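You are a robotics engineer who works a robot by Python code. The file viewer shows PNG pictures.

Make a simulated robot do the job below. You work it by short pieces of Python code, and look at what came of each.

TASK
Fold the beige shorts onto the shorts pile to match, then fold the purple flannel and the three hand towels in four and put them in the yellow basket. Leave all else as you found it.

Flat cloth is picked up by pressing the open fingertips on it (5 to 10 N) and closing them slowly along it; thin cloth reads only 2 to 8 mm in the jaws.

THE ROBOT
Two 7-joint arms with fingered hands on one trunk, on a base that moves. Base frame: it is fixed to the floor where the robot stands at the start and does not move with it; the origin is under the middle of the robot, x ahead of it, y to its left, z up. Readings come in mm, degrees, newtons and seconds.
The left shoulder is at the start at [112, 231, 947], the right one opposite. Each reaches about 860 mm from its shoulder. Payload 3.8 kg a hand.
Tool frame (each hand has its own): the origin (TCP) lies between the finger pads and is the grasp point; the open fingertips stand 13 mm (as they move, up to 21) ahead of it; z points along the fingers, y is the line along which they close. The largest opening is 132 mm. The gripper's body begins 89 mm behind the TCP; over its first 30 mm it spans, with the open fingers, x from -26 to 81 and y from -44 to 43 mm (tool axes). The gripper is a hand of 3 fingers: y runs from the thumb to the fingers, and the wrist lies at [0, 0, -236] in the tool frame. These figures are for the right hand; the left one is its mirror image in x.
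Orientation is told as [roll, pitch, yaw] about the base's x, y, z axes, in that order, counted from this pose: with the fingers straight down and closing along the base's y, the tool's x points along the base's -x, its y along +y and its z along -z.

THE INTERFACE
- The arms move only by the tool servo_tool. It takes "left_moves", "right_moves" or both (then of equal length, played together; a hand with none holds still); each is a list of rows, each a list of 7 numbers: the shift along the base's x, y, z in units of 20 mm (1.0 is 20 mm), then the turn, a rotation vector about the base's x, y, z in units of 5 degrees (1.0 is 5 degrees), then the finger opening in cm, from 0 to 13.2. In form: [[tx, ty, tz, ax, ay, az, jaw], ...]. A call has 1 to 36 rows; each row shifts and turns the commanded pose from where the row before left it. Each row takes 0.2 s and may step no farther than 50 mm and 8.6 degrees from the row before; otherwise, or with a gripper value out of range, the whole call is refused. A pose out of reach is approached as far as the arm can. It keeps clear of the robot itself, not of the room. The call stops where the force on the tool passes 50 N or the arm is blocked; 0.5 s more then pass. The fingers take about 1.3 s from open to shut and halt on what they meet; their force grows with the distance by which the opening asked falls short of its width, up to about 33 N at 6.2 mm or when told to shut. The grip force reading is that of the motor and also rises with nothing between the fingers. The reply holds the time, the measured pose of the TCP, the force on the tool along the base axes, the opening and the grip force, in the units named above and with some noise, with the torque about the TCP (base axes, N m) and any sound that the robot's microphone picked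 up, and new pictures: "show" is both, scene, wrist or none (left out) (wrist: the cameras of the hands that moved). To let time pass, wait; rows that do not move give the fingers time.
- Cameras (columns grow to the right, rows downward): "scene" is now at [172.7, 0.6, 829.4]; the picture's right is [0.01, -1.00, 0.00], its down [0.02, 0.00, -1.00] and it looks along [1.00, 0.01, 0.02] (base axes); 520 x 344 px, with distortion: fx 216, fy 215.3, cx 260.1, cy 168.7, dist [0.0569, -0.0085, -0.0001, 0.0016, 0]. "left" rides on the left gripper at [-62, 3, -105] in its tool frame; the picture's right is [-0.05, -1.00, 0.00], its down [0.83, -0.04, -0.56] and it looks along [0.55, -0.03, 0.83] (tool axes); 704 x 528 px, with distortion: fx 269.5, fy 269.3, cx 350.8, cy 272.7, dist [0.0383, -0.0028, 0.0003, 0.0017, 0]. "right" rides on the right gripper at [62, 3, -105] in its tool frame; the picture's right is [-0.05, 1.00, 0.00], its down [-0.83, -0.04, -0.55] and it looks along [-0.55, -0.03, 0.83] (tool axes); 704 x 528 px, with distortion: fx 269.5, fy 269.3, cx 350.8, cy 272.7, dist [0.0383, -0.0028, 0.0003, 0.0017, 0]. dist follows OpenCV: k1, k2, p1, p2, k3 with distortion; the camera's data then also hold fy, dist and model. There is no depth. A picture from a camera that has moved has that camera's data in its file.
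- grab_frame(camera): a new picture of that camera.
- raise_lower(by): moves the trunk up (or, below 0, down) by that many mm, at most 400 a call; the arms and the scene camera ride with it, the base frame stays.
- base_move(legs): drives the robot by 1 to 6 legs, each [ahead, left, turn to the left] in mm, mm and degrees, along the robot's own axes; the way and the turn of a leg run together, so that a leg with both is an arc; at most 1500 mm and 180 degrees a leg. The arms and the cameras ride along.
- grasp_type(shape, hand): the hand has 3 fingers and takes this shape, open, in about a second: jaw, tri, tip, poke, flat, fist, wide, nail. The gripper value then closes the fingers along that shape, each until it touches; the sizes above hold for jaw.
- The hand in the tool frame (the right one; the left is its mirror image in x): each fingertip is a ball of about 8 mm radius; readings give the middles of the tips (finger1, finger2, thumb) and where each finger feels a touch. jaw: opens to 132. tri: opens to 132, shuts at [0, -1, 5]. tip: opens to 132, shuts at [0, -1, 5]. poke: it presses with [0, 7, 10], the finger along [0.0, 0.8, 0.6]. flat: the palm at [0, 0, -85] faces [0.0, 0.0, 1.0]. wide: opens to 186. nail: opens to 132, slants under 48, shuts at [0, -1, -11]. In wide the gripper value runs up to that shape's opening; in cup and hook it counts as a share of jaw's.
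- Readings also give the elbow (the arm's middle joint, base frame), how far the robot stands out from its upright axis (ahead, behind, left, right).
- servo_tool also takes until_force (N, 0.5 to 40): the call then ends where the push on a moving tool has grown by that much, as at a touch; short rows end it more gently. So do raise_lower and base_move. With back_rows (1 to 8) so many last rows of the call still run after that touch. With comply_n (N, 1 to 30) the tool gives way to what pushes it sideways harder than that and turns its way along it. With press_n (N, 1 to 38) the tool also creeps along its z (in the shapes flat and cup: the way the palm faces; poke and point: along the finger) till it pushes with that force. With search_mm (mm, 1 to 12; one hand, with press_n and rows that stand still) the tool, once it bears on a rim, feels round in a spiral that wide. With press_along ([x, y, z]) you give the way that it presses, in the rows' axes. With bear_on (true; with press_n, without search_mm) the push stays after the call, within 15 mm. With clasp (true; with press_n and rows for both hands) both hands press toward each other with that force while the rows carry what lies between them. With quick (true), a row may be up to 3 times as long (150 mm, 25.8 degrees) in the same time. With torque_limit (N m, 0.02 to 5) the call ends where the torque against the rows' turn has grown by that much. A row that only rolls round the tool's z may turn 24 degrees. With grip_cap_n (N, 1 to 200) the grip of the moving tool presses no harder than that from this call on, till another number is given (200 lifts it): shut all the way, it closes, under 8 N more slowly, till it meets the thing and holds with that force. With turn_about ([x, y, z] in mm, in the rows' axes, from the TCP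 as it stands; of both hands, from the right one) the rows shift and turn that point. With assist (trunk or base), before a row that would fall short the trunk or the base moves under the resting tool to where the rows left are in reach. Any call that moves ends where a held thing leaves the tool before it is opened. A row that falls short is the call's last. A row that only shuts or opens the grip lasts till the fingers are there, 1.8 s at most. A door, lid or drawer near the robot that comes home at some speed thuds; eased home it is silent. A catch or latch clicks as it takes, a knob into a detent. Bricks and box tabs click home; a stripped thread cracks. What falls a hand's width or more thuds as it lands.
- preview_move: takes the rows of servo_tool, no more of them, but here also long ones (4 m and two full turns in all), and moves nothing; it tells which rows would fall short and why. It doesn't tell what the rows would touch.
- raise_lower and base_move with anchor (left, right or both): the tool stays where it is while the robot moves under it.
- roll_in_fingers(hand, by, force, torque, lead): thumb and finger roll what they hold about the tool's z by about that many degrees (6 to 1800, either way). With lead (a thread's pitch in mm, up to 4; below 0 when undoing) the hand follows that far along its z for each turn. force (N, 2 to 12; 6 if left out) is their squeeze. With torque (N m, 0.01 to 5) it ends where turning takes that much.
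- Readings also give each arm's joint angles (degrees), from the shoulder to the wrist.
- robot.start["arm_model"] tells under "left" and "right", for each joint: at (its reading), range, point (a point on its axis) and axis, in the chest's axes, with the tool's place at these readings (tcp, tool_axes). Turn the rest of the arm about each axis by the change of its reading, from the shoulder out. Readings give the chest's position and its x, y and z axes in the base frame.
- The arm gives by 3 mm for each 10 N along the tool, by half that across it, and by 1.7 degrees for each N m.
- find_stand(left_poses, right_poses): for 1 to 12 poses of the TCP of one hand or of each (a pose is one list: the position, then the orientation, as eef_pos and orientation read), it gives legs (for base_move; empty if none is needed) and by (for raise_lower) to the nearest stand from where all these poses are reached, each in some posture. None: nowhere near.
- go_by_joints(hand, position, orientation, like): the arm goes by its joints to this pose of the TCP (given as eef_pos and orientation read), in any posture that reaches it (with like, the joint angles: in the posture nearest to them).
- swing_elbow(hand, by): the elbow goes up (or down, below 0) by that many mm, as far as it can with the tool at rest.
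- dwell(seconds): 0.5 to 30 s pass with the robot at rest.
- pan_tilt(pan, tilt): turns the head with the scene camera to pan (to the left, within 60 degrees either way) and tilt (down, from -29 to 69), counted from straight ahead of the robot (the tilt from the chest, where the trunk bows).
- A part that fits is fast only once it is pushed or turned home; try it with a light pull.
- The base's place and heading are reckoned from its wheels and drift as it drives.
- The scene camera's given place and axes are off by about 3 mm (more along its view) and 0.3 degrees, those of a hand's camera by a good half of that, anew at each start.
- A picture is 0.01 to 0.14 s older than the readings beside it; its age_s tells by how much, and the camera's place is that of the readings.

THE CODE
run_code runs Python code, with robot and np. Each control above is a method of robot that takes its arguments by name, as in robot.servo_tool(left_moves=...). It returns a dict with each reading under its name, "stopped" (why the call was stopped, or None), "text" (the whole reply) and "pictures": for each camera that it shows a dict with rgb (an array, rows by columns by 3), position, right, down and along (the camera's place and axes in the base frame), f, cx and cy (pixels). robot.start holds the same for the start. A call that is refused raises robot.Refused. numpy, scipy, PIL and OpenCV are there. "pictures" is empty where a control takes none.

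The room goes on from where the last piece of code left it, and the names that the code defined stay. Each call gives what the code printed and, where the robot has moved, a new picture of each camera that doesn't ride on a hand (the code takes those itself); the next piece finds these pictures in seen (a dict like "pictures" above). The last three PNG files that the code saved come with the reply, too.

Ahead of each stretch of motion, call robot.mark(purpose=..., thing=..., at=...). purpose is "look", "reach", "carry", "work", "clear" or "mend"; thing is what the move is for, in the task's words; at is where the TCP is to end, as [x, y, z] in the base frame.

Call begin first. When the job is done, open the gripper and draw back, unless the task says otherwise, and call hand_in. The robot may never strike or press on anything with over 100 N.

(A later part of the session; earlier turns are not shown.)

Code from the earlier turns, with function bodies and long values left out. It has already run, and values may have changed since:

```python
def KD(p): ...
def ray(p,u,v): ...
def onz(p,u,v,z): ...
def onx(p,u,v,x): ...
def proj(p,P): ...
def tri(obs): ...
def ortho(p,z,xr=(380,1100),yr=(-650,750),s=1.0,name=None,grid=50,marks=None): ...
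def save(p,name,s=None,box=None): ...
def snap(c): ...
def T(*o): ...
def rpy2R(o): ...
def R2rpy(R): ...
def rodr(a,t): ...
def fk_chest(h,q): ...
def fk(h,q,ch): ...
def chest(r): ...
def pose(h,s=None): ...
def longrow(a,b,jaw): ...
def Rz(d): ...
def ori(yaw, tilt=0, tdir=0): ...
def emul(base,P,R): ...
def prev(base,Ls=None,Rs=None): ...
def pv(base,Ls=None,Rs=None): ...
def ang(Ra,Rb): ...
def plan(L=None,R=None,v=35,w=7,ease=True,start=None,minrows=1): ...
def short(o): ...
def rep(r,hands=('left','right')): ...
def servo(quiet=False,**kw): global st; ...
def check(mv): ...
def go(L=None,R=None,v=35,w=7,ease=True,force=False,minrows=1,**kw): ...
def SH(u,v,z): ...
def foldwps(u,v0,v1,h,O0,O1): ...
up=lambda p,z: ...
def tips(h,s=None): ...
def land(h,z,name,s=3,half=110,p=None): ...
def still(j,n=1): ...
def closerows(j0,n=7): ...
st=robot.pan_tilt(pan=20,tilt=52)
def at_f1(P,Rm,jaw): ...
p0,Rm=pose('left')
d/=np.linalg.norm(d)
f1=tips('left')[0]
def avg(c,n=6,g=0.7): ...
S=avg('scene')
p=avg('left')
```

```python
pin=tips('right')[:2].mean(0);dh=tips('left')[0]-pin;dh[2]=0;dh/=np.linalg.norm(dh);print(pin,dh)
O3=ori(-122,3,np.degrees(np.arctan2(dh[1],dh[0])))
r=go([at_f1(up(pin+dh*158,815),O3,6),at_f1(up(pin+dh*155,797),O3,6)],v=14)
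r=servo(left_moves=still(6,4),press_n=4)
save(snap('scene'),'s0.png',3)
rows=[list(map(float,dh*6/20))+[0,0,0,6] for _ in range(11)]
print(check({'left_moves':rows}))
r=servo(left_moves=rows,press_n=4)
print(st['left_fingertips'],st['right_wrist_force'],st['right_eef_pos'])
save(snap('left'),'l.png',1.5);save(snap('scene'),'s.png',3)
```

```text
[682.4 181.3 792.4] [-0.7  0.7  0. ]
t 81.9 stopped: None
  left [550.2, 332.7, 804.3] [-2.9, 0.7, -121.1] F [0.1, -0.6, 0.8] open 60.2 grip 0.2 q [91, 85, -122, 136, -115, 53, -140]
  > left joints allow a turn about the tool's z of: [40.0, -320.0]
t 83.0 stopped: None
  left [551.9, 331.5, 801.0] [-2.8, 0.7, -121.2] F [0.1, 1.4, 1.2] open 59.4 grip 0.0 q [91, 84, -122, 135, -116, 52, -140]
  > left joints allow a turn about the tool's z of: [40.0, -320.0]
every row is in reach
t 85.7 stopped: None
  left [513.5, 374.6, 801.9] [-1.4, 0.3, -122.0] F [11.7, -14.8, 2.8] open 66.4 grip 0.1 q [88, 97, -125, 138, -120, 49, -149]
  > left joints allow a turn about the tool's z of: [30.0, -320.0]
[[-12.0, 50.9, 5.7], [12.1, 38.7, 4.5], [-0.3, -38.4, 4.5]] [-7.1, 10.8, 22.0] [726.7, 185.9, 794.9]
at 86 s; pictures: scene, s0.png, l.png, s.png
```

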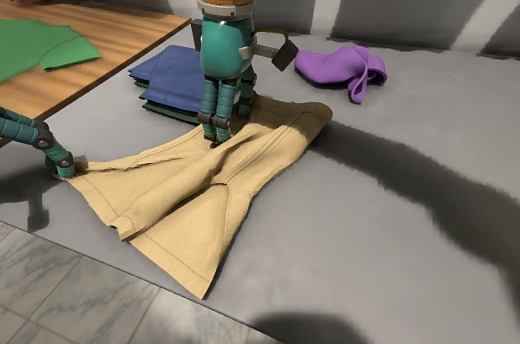

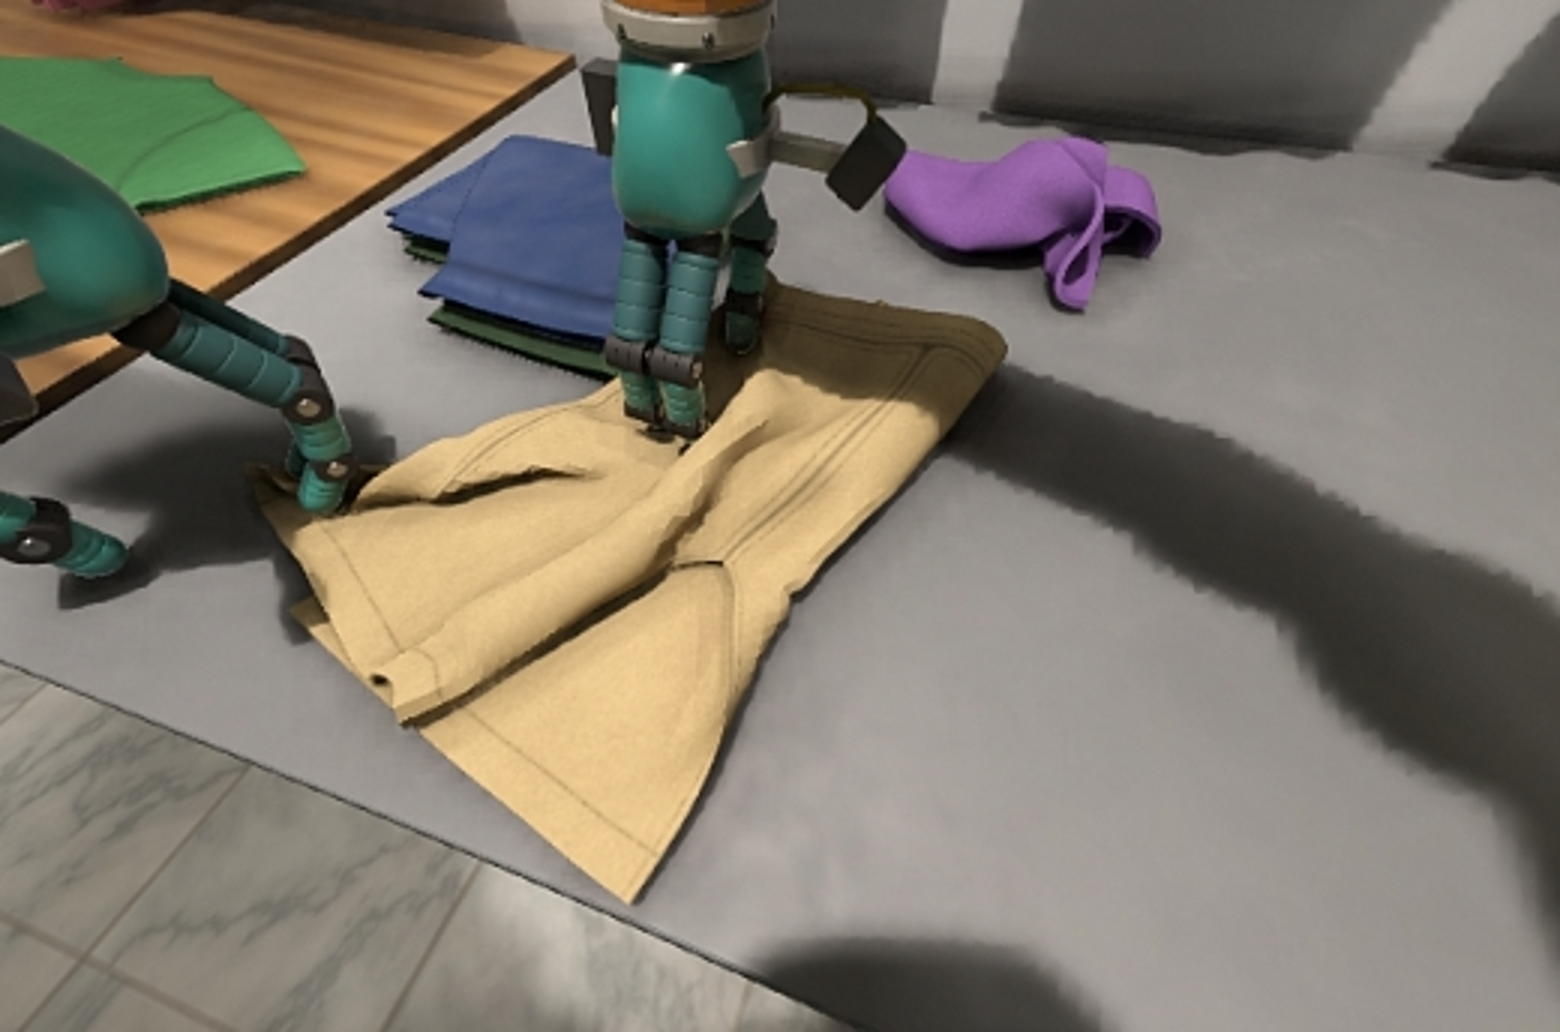

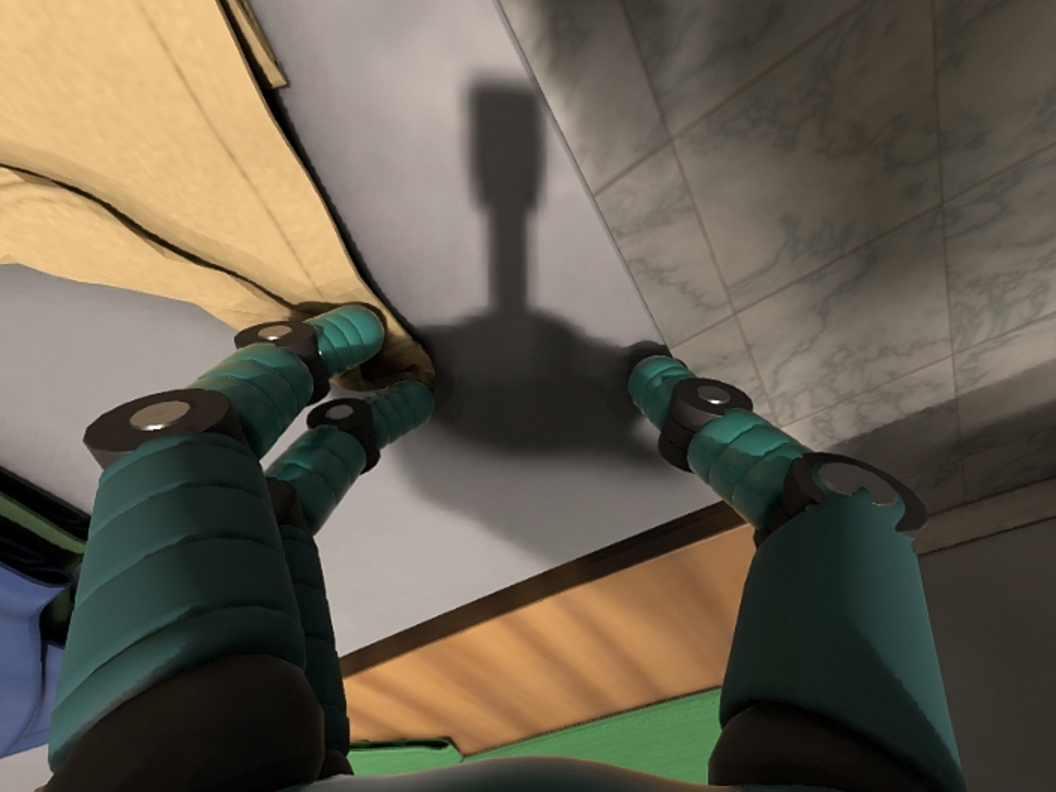

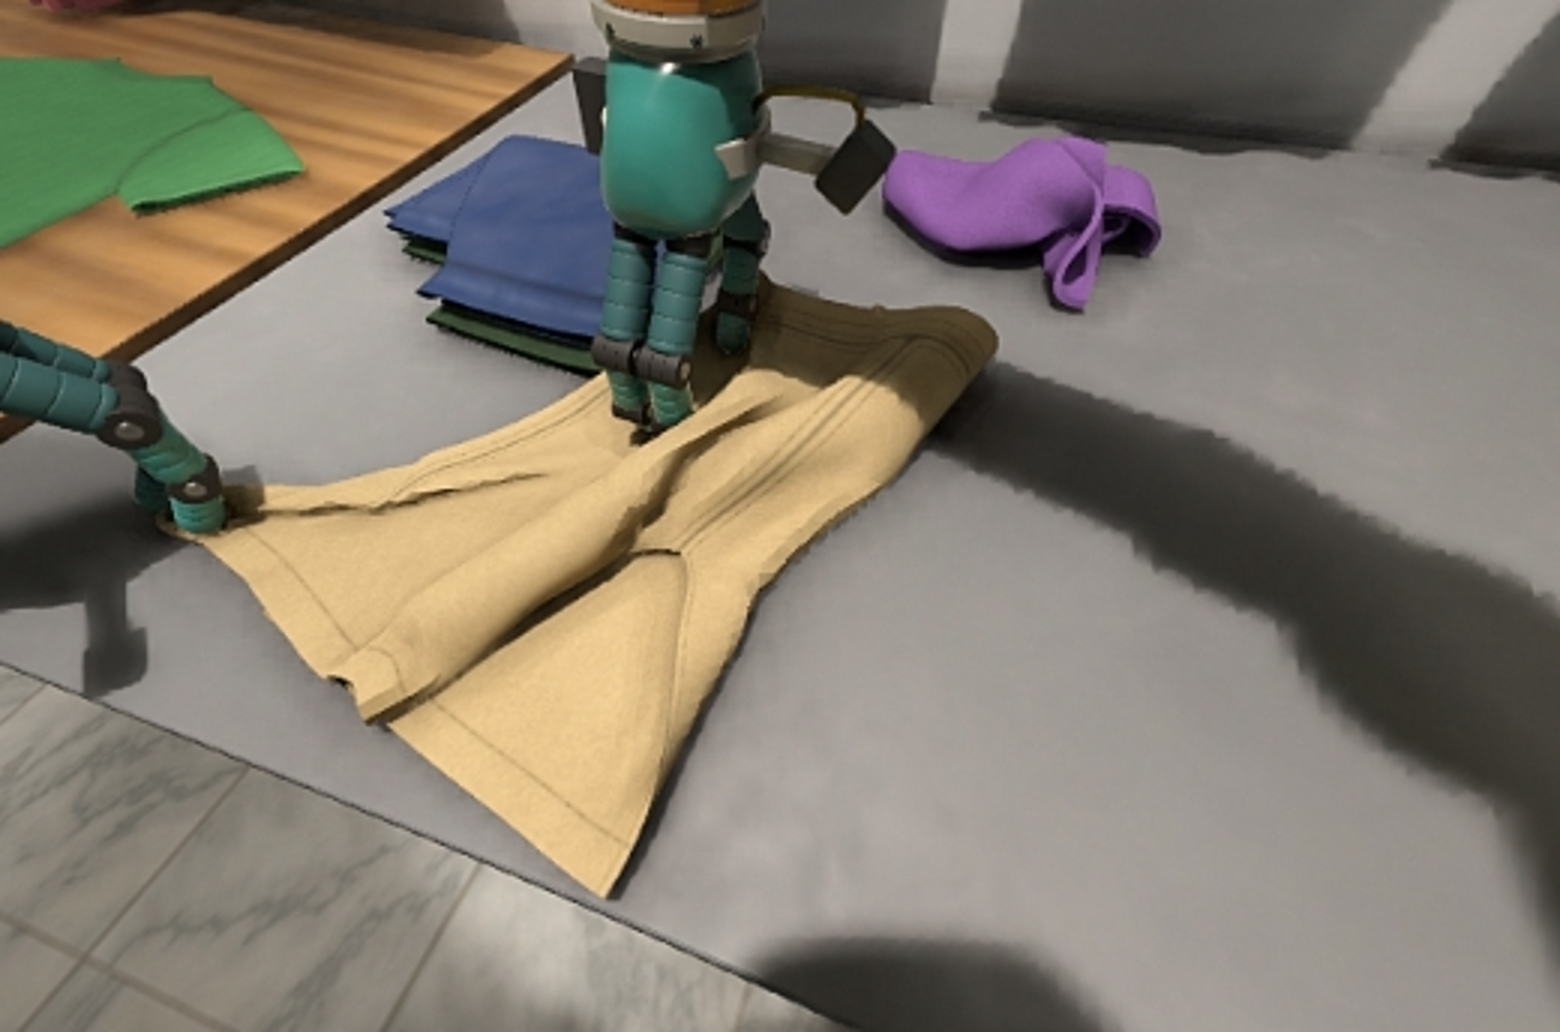

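```python
sn=up(pin+dh*155,825)
OLp=ori(-45,38,-45)
r=go([at_f1(up(pin+dh*165,815),ori(-105,10,-45),6)],v=20)
OR=ori(48)
Lw=[at_f1(up(pin+dh*160,820),ori(-85,20,-45),6),at_f1(up(pin+dh*157,822),ori(-60,30,-45),6),at_f1(sn,OLp,6)]
Rw=[([727,180,832],ori(90),7.5),([700,176,835],ori(62),11.5),([684,177,812],OR,13.2)]
print(check(plan(Lw,Rw,v=20)))
r=go(Lw,Rw,v=20)
save(snap('right'),'r.png',1.5);save(snap('scene'),'s.png',3)
```

```text
t 87.3 stopped: None
  left [533.7, 331.8, 809.7] [7.4, -4.8, -105.0] F [2.9, -4.0, -0.1] open 53.5 grip 0.0 q [84, 97, -120, 141, -127, 42, -126]
  > left joints allow a turn about the tool's z of: [50.0, -300.0]
every row is in reach
t 92.1 stopped: None
  left [542.0, 280.6, 822.2] [-0.6, -37.7, -44.4] F [0.8, -0.9, 0.5] open 59.7 grip 0.1 q [0, 101, -45, 143, -165, 17, -45]
  right [690.0, 168.0, 802.1] [-1.6, 0.9, 48.6] F [0.4, -0.7, 0.2] open 132.2 grip 0.0 q [92, 2, -88, 68, 83, -76, -50]
  > left joints allow a turn about the tool's z of: [120.0, -320.0]
  > right joints allow a turn about the tool's z of: [250.0, -120.0]
at 92 s; pictures: scene, r.png, s.png
```

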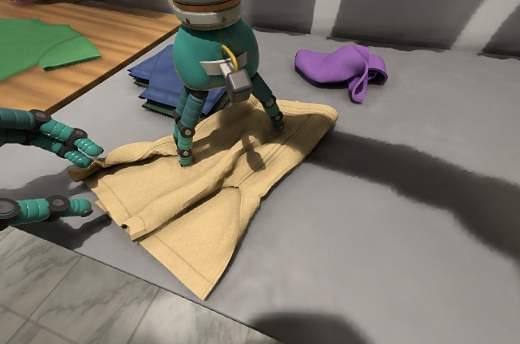

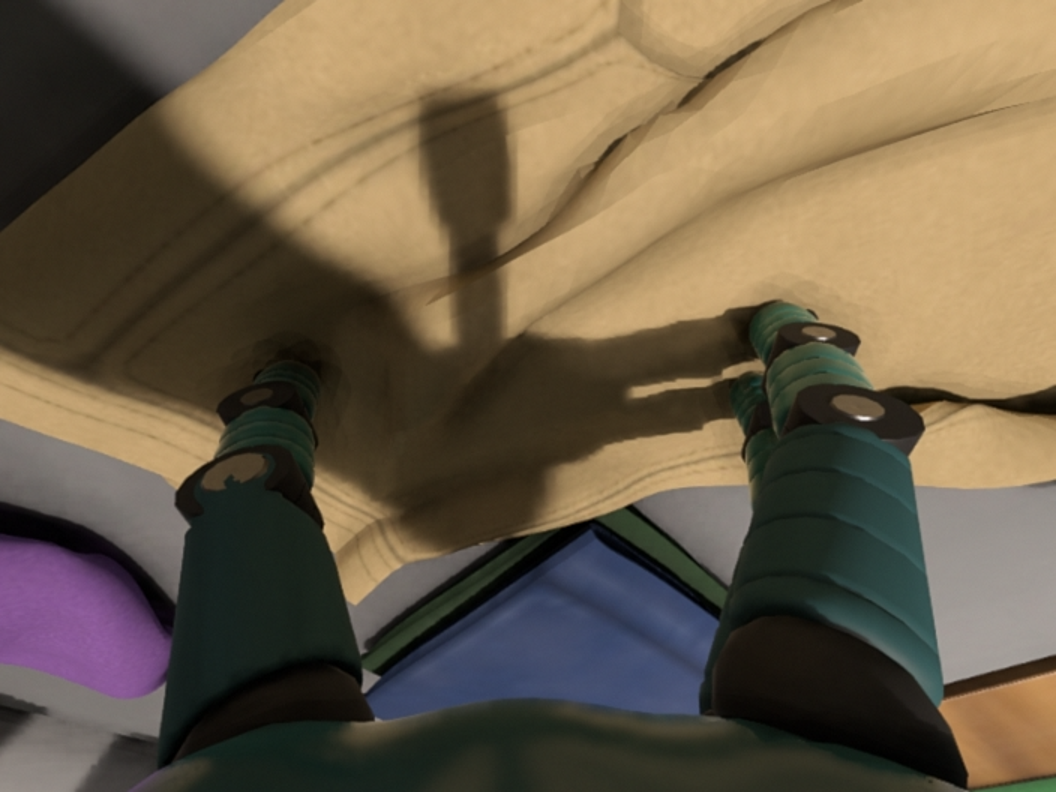

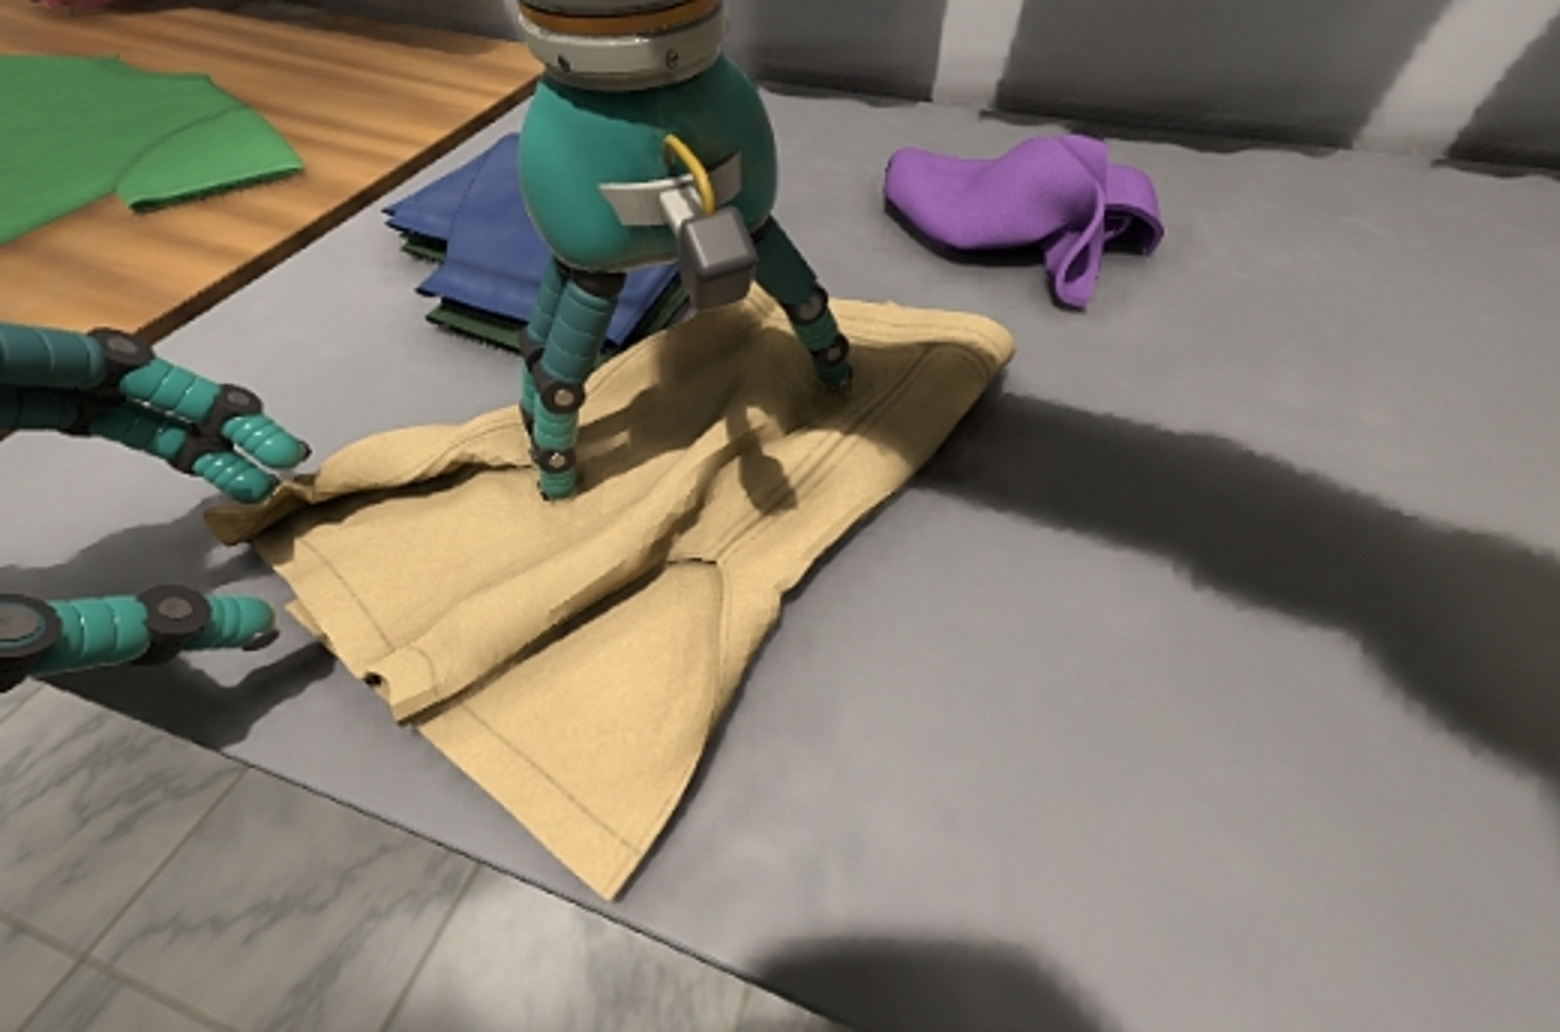

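```python
S=avg('scene');save(S,'z.png',box=(55,125,135,195));print(proj(S,tips('left')),tips('left'))
save(avg('left'),'l.png',2)
print(st['text'])
```

```text
[[ 92.6 151. ]
 [ 81.8 162.4]
 [ 80.1 207.8]] [[577.9 299.  824.8]
 [564.3 312.8 810.9]
 [517.1 251.2 819.1]]
t: 92.1
left_eef_pos: [542.0, 280.6, 822.2]
left_orientation: [-0.6, -37.7, -44.4]
left_wrist_force: [0.8, -0.9, 0.5]
left_torque: [-0.03, 0.01, 0.0]
left_opening: 59.7
left_grip_force: 0.1
left_shape: tip
left_fingertips: [[-11.7, 38.3, 5.3], [12.1, 38.7, 4.5], [-0.3, -38.4, 4.5]]
left_joint angles: [0.1, 101.1, -44.7, 142.6, -165.1, 16.6, -44.9]
left_elbow: [312.7, 562.3, 1212.5]
right_eef_pos: [690.0, 168.0, 802.1]
right_orientation: [-1.6, 0.9, 48.6]
right_wrist_force: [0.4, -0.7, 0.2]
right_torque: [0.01, 0.02, 0.03]
right_opening: 132.2
right_grip_force: 0.0
right_shape: jaw
right_fingertips: [[11.6, 74.8, 6.1], [-11.8, 74.1, 4.8], [0.9, -75.9, 4.6]]
right_joint angles: [91.8, 2.5, -87.8, 67.9, 83.2, -76.0, -49.7]
right_elbow: [650.8, -106.2, 1120.3]
left joints allow a turn about the tool's z of: [120.0, -320.0]
right joints allow a turn about the tool's z of: [250.0, -120.0]
trunk travel left (down, up): [-474.0, 7.0]
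robot x, y, heading: [318.9, -3.4, 3.9]
stands out: [453.0, 280.0, 636.0, 316.0]
chest position: [303.5, -2.3, 1177.6]
chest axes: [[0.9854, 0.0646, -0.1576], [-0.0655, 0.9979, 0.0], [0.1572, 0.0103, 0.9875]]
head pan, tilt: [20.0, 51.9]
at 92 s; pictures: z.png, l.png
```

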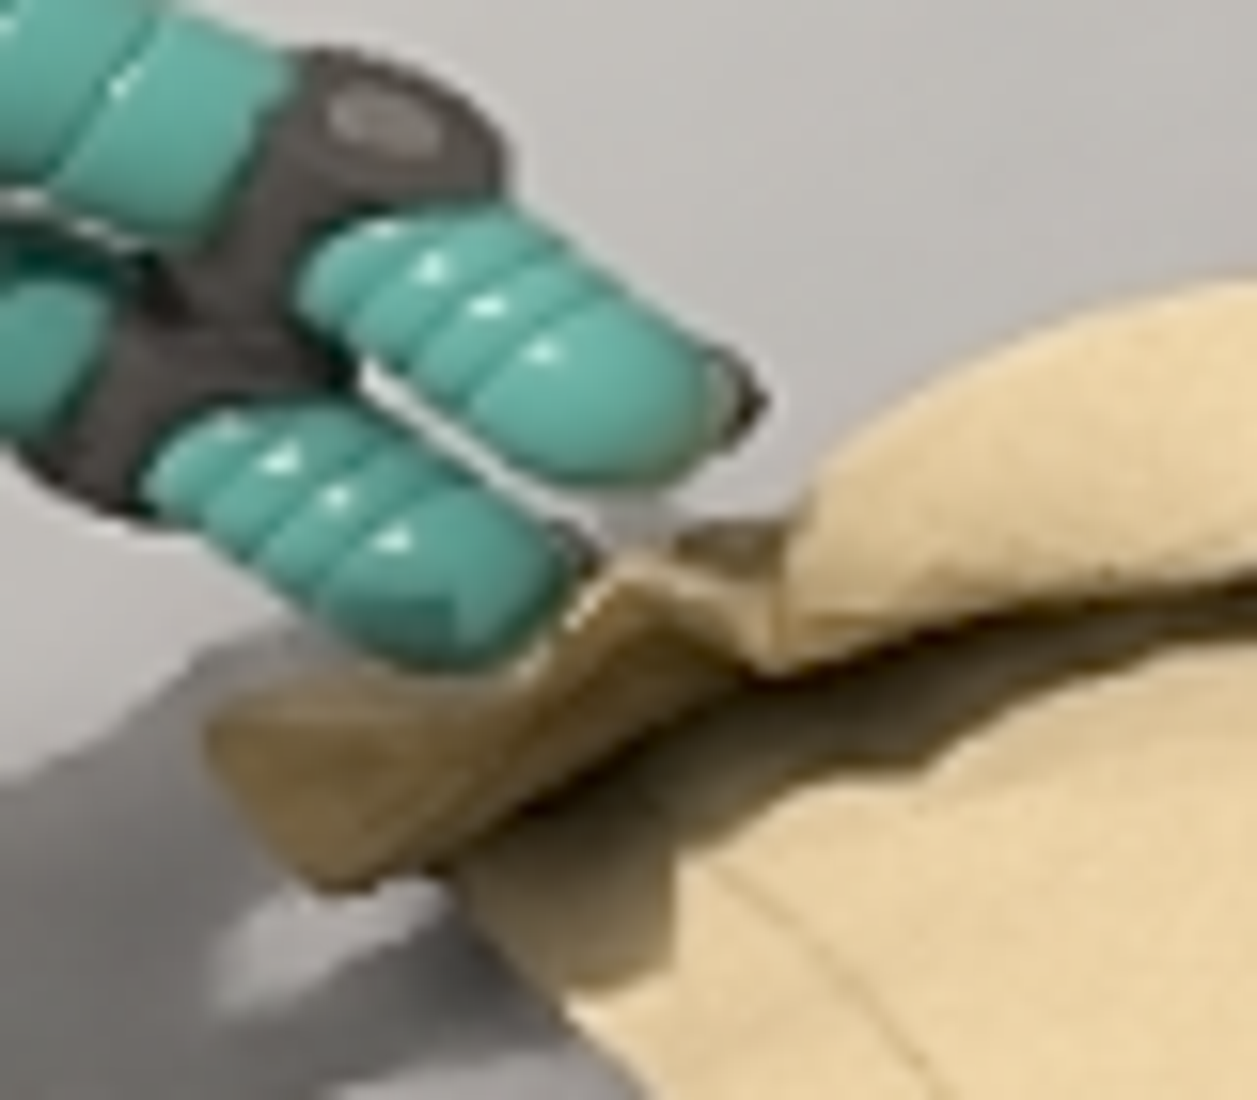

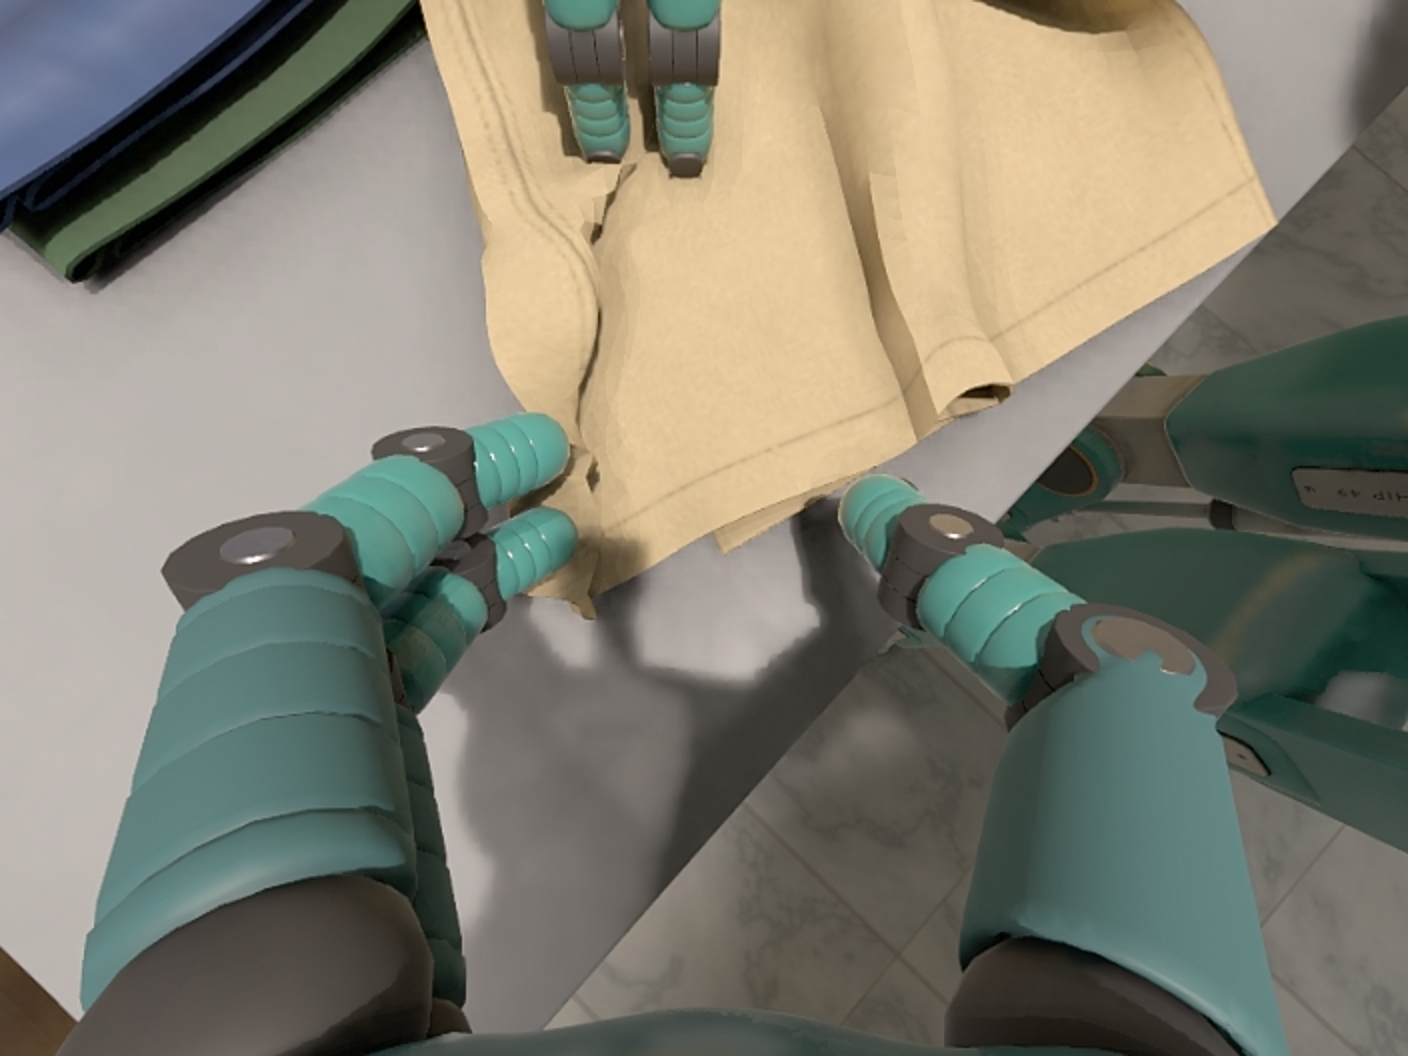

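```python
robot.mark(purpose='mend',thing='beige shorts',at=[660,290,940])
Lw=[([560,295,870],ori(-35,25,-55),5.0),([660,290,940],ori(0,5,-60),4.5)]
Rw=[([695,160,860],ori(40),10.0),([740,60,960],ori(10),4.5)]
r=go(Lw,Rw,v=25)
S=snap('scene');save(S,'s.png',3)
ortho(S,788,xr=(450,950),yr=(-100,400),s=2.2,name='o1.png')
ortho(snap('left'),788,xr=(450,950),yr=(-100,400),s=2.2,name='o2.png')
```

```text
t 94.7 stopped: None
  left [660.2, 289.7, 939.7] [-4.6, -2.5, 0.1] F [-0.2, -0.7, -0.6] open 44.2 grip 0.0 q [48, 74, -32, 126, -94, 94, -35]
  right [739.7, 61.1, 958.2] [0.4, 0.0, 10.2] F [0.0, -0.6, -0.1] open 41.5 grip 0.1 q [99, 29, -76, 90, 93, -87, -15]
  > left joints allow a turn about the tool's z of: [130.0, -210.0]
  > right joints allow a turn about the tool's z of: [190.0, -150.0]
at 95 s; pictures: scene, s.png, o1.png, o2.png
```

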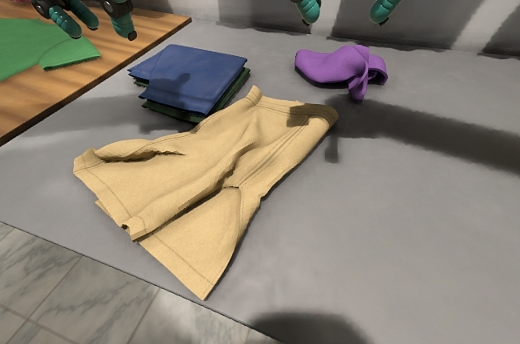

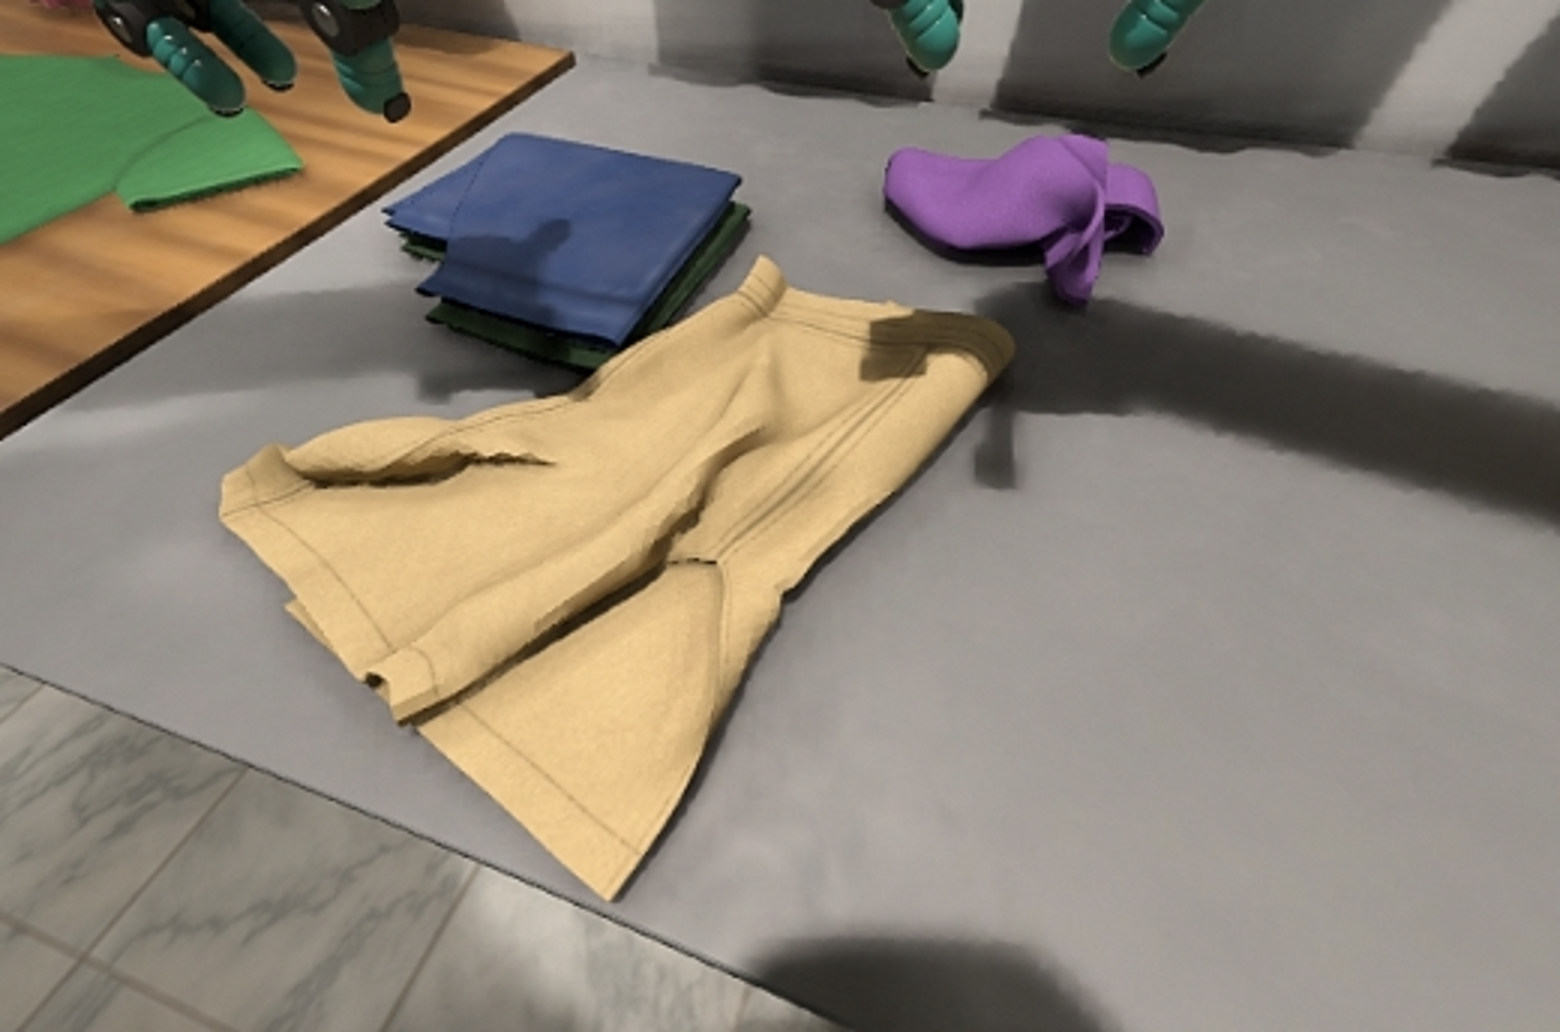

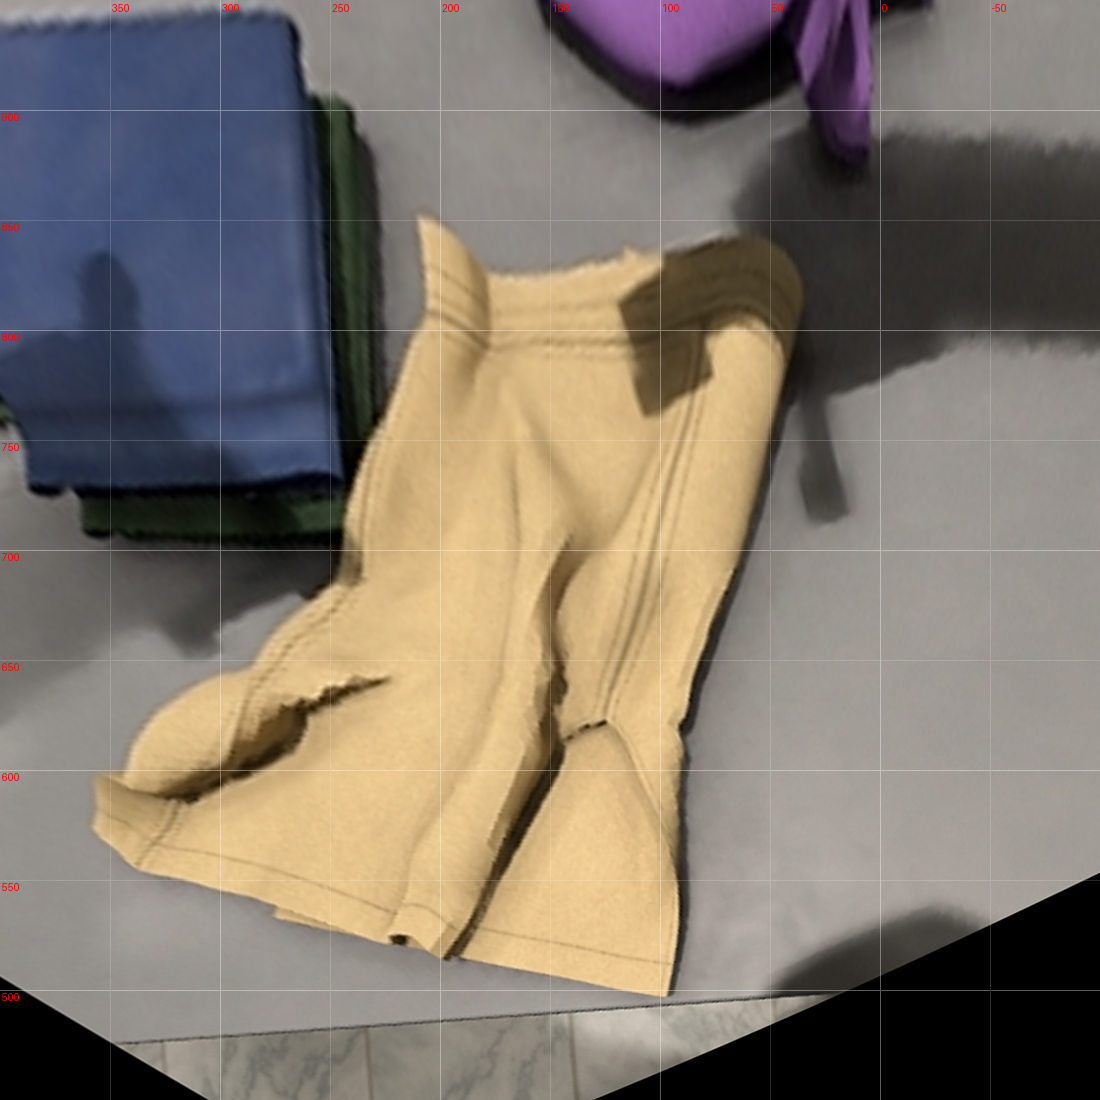

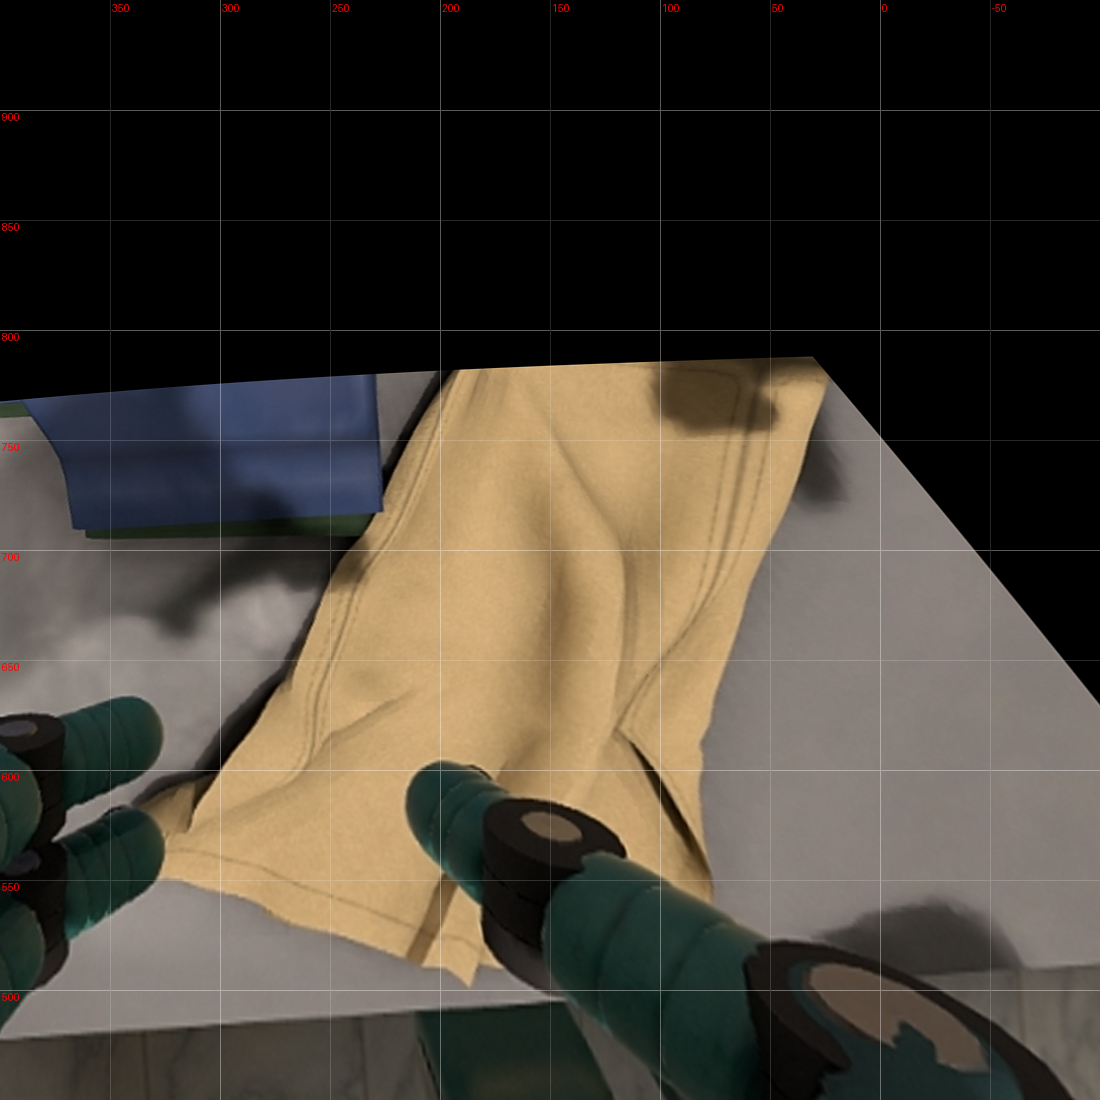

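```python
robot.mark(purpose='mend',thing='beige shorts',at=[815,190,865])
Lw=[([585,315,868],ori(-35),4.0)]
Rw=[([812,188,868],ori(3,22,3),3.4)]
r=go(Lw,Rw,v=30)
Pl=snap('left');Pr=snap('right');Ps=snap('scene')
save(Pl,'l.png',2);save(Pr,'r.png',2);save(Ps,'s.png',3)
```

```text
t 96.8 stopped: None
  left [585.4, 315.2, 867.8] [0.2, -0.1, -35.2] F [-0.8, -0.7, -0.6] open 39.7 grip 0.1 q [35, 81, -38, 137, -104, 86, -67]
  right [812.5, 189.8, 869.7] [-0.4, -21.6, 2.9] F [-0.1, 0.6, 0.0] open 33.7 grip 0.0 q [99, 2, -87, 60, 70, -73, -6]
  > left joints allow a turn about the tool's z of: [100.0, -250.0]
  > right joints allow a turn about the tool's z of: [210.0, -170.0]
at 97 s; pictures: scene, l.png, r.png, s.png
```

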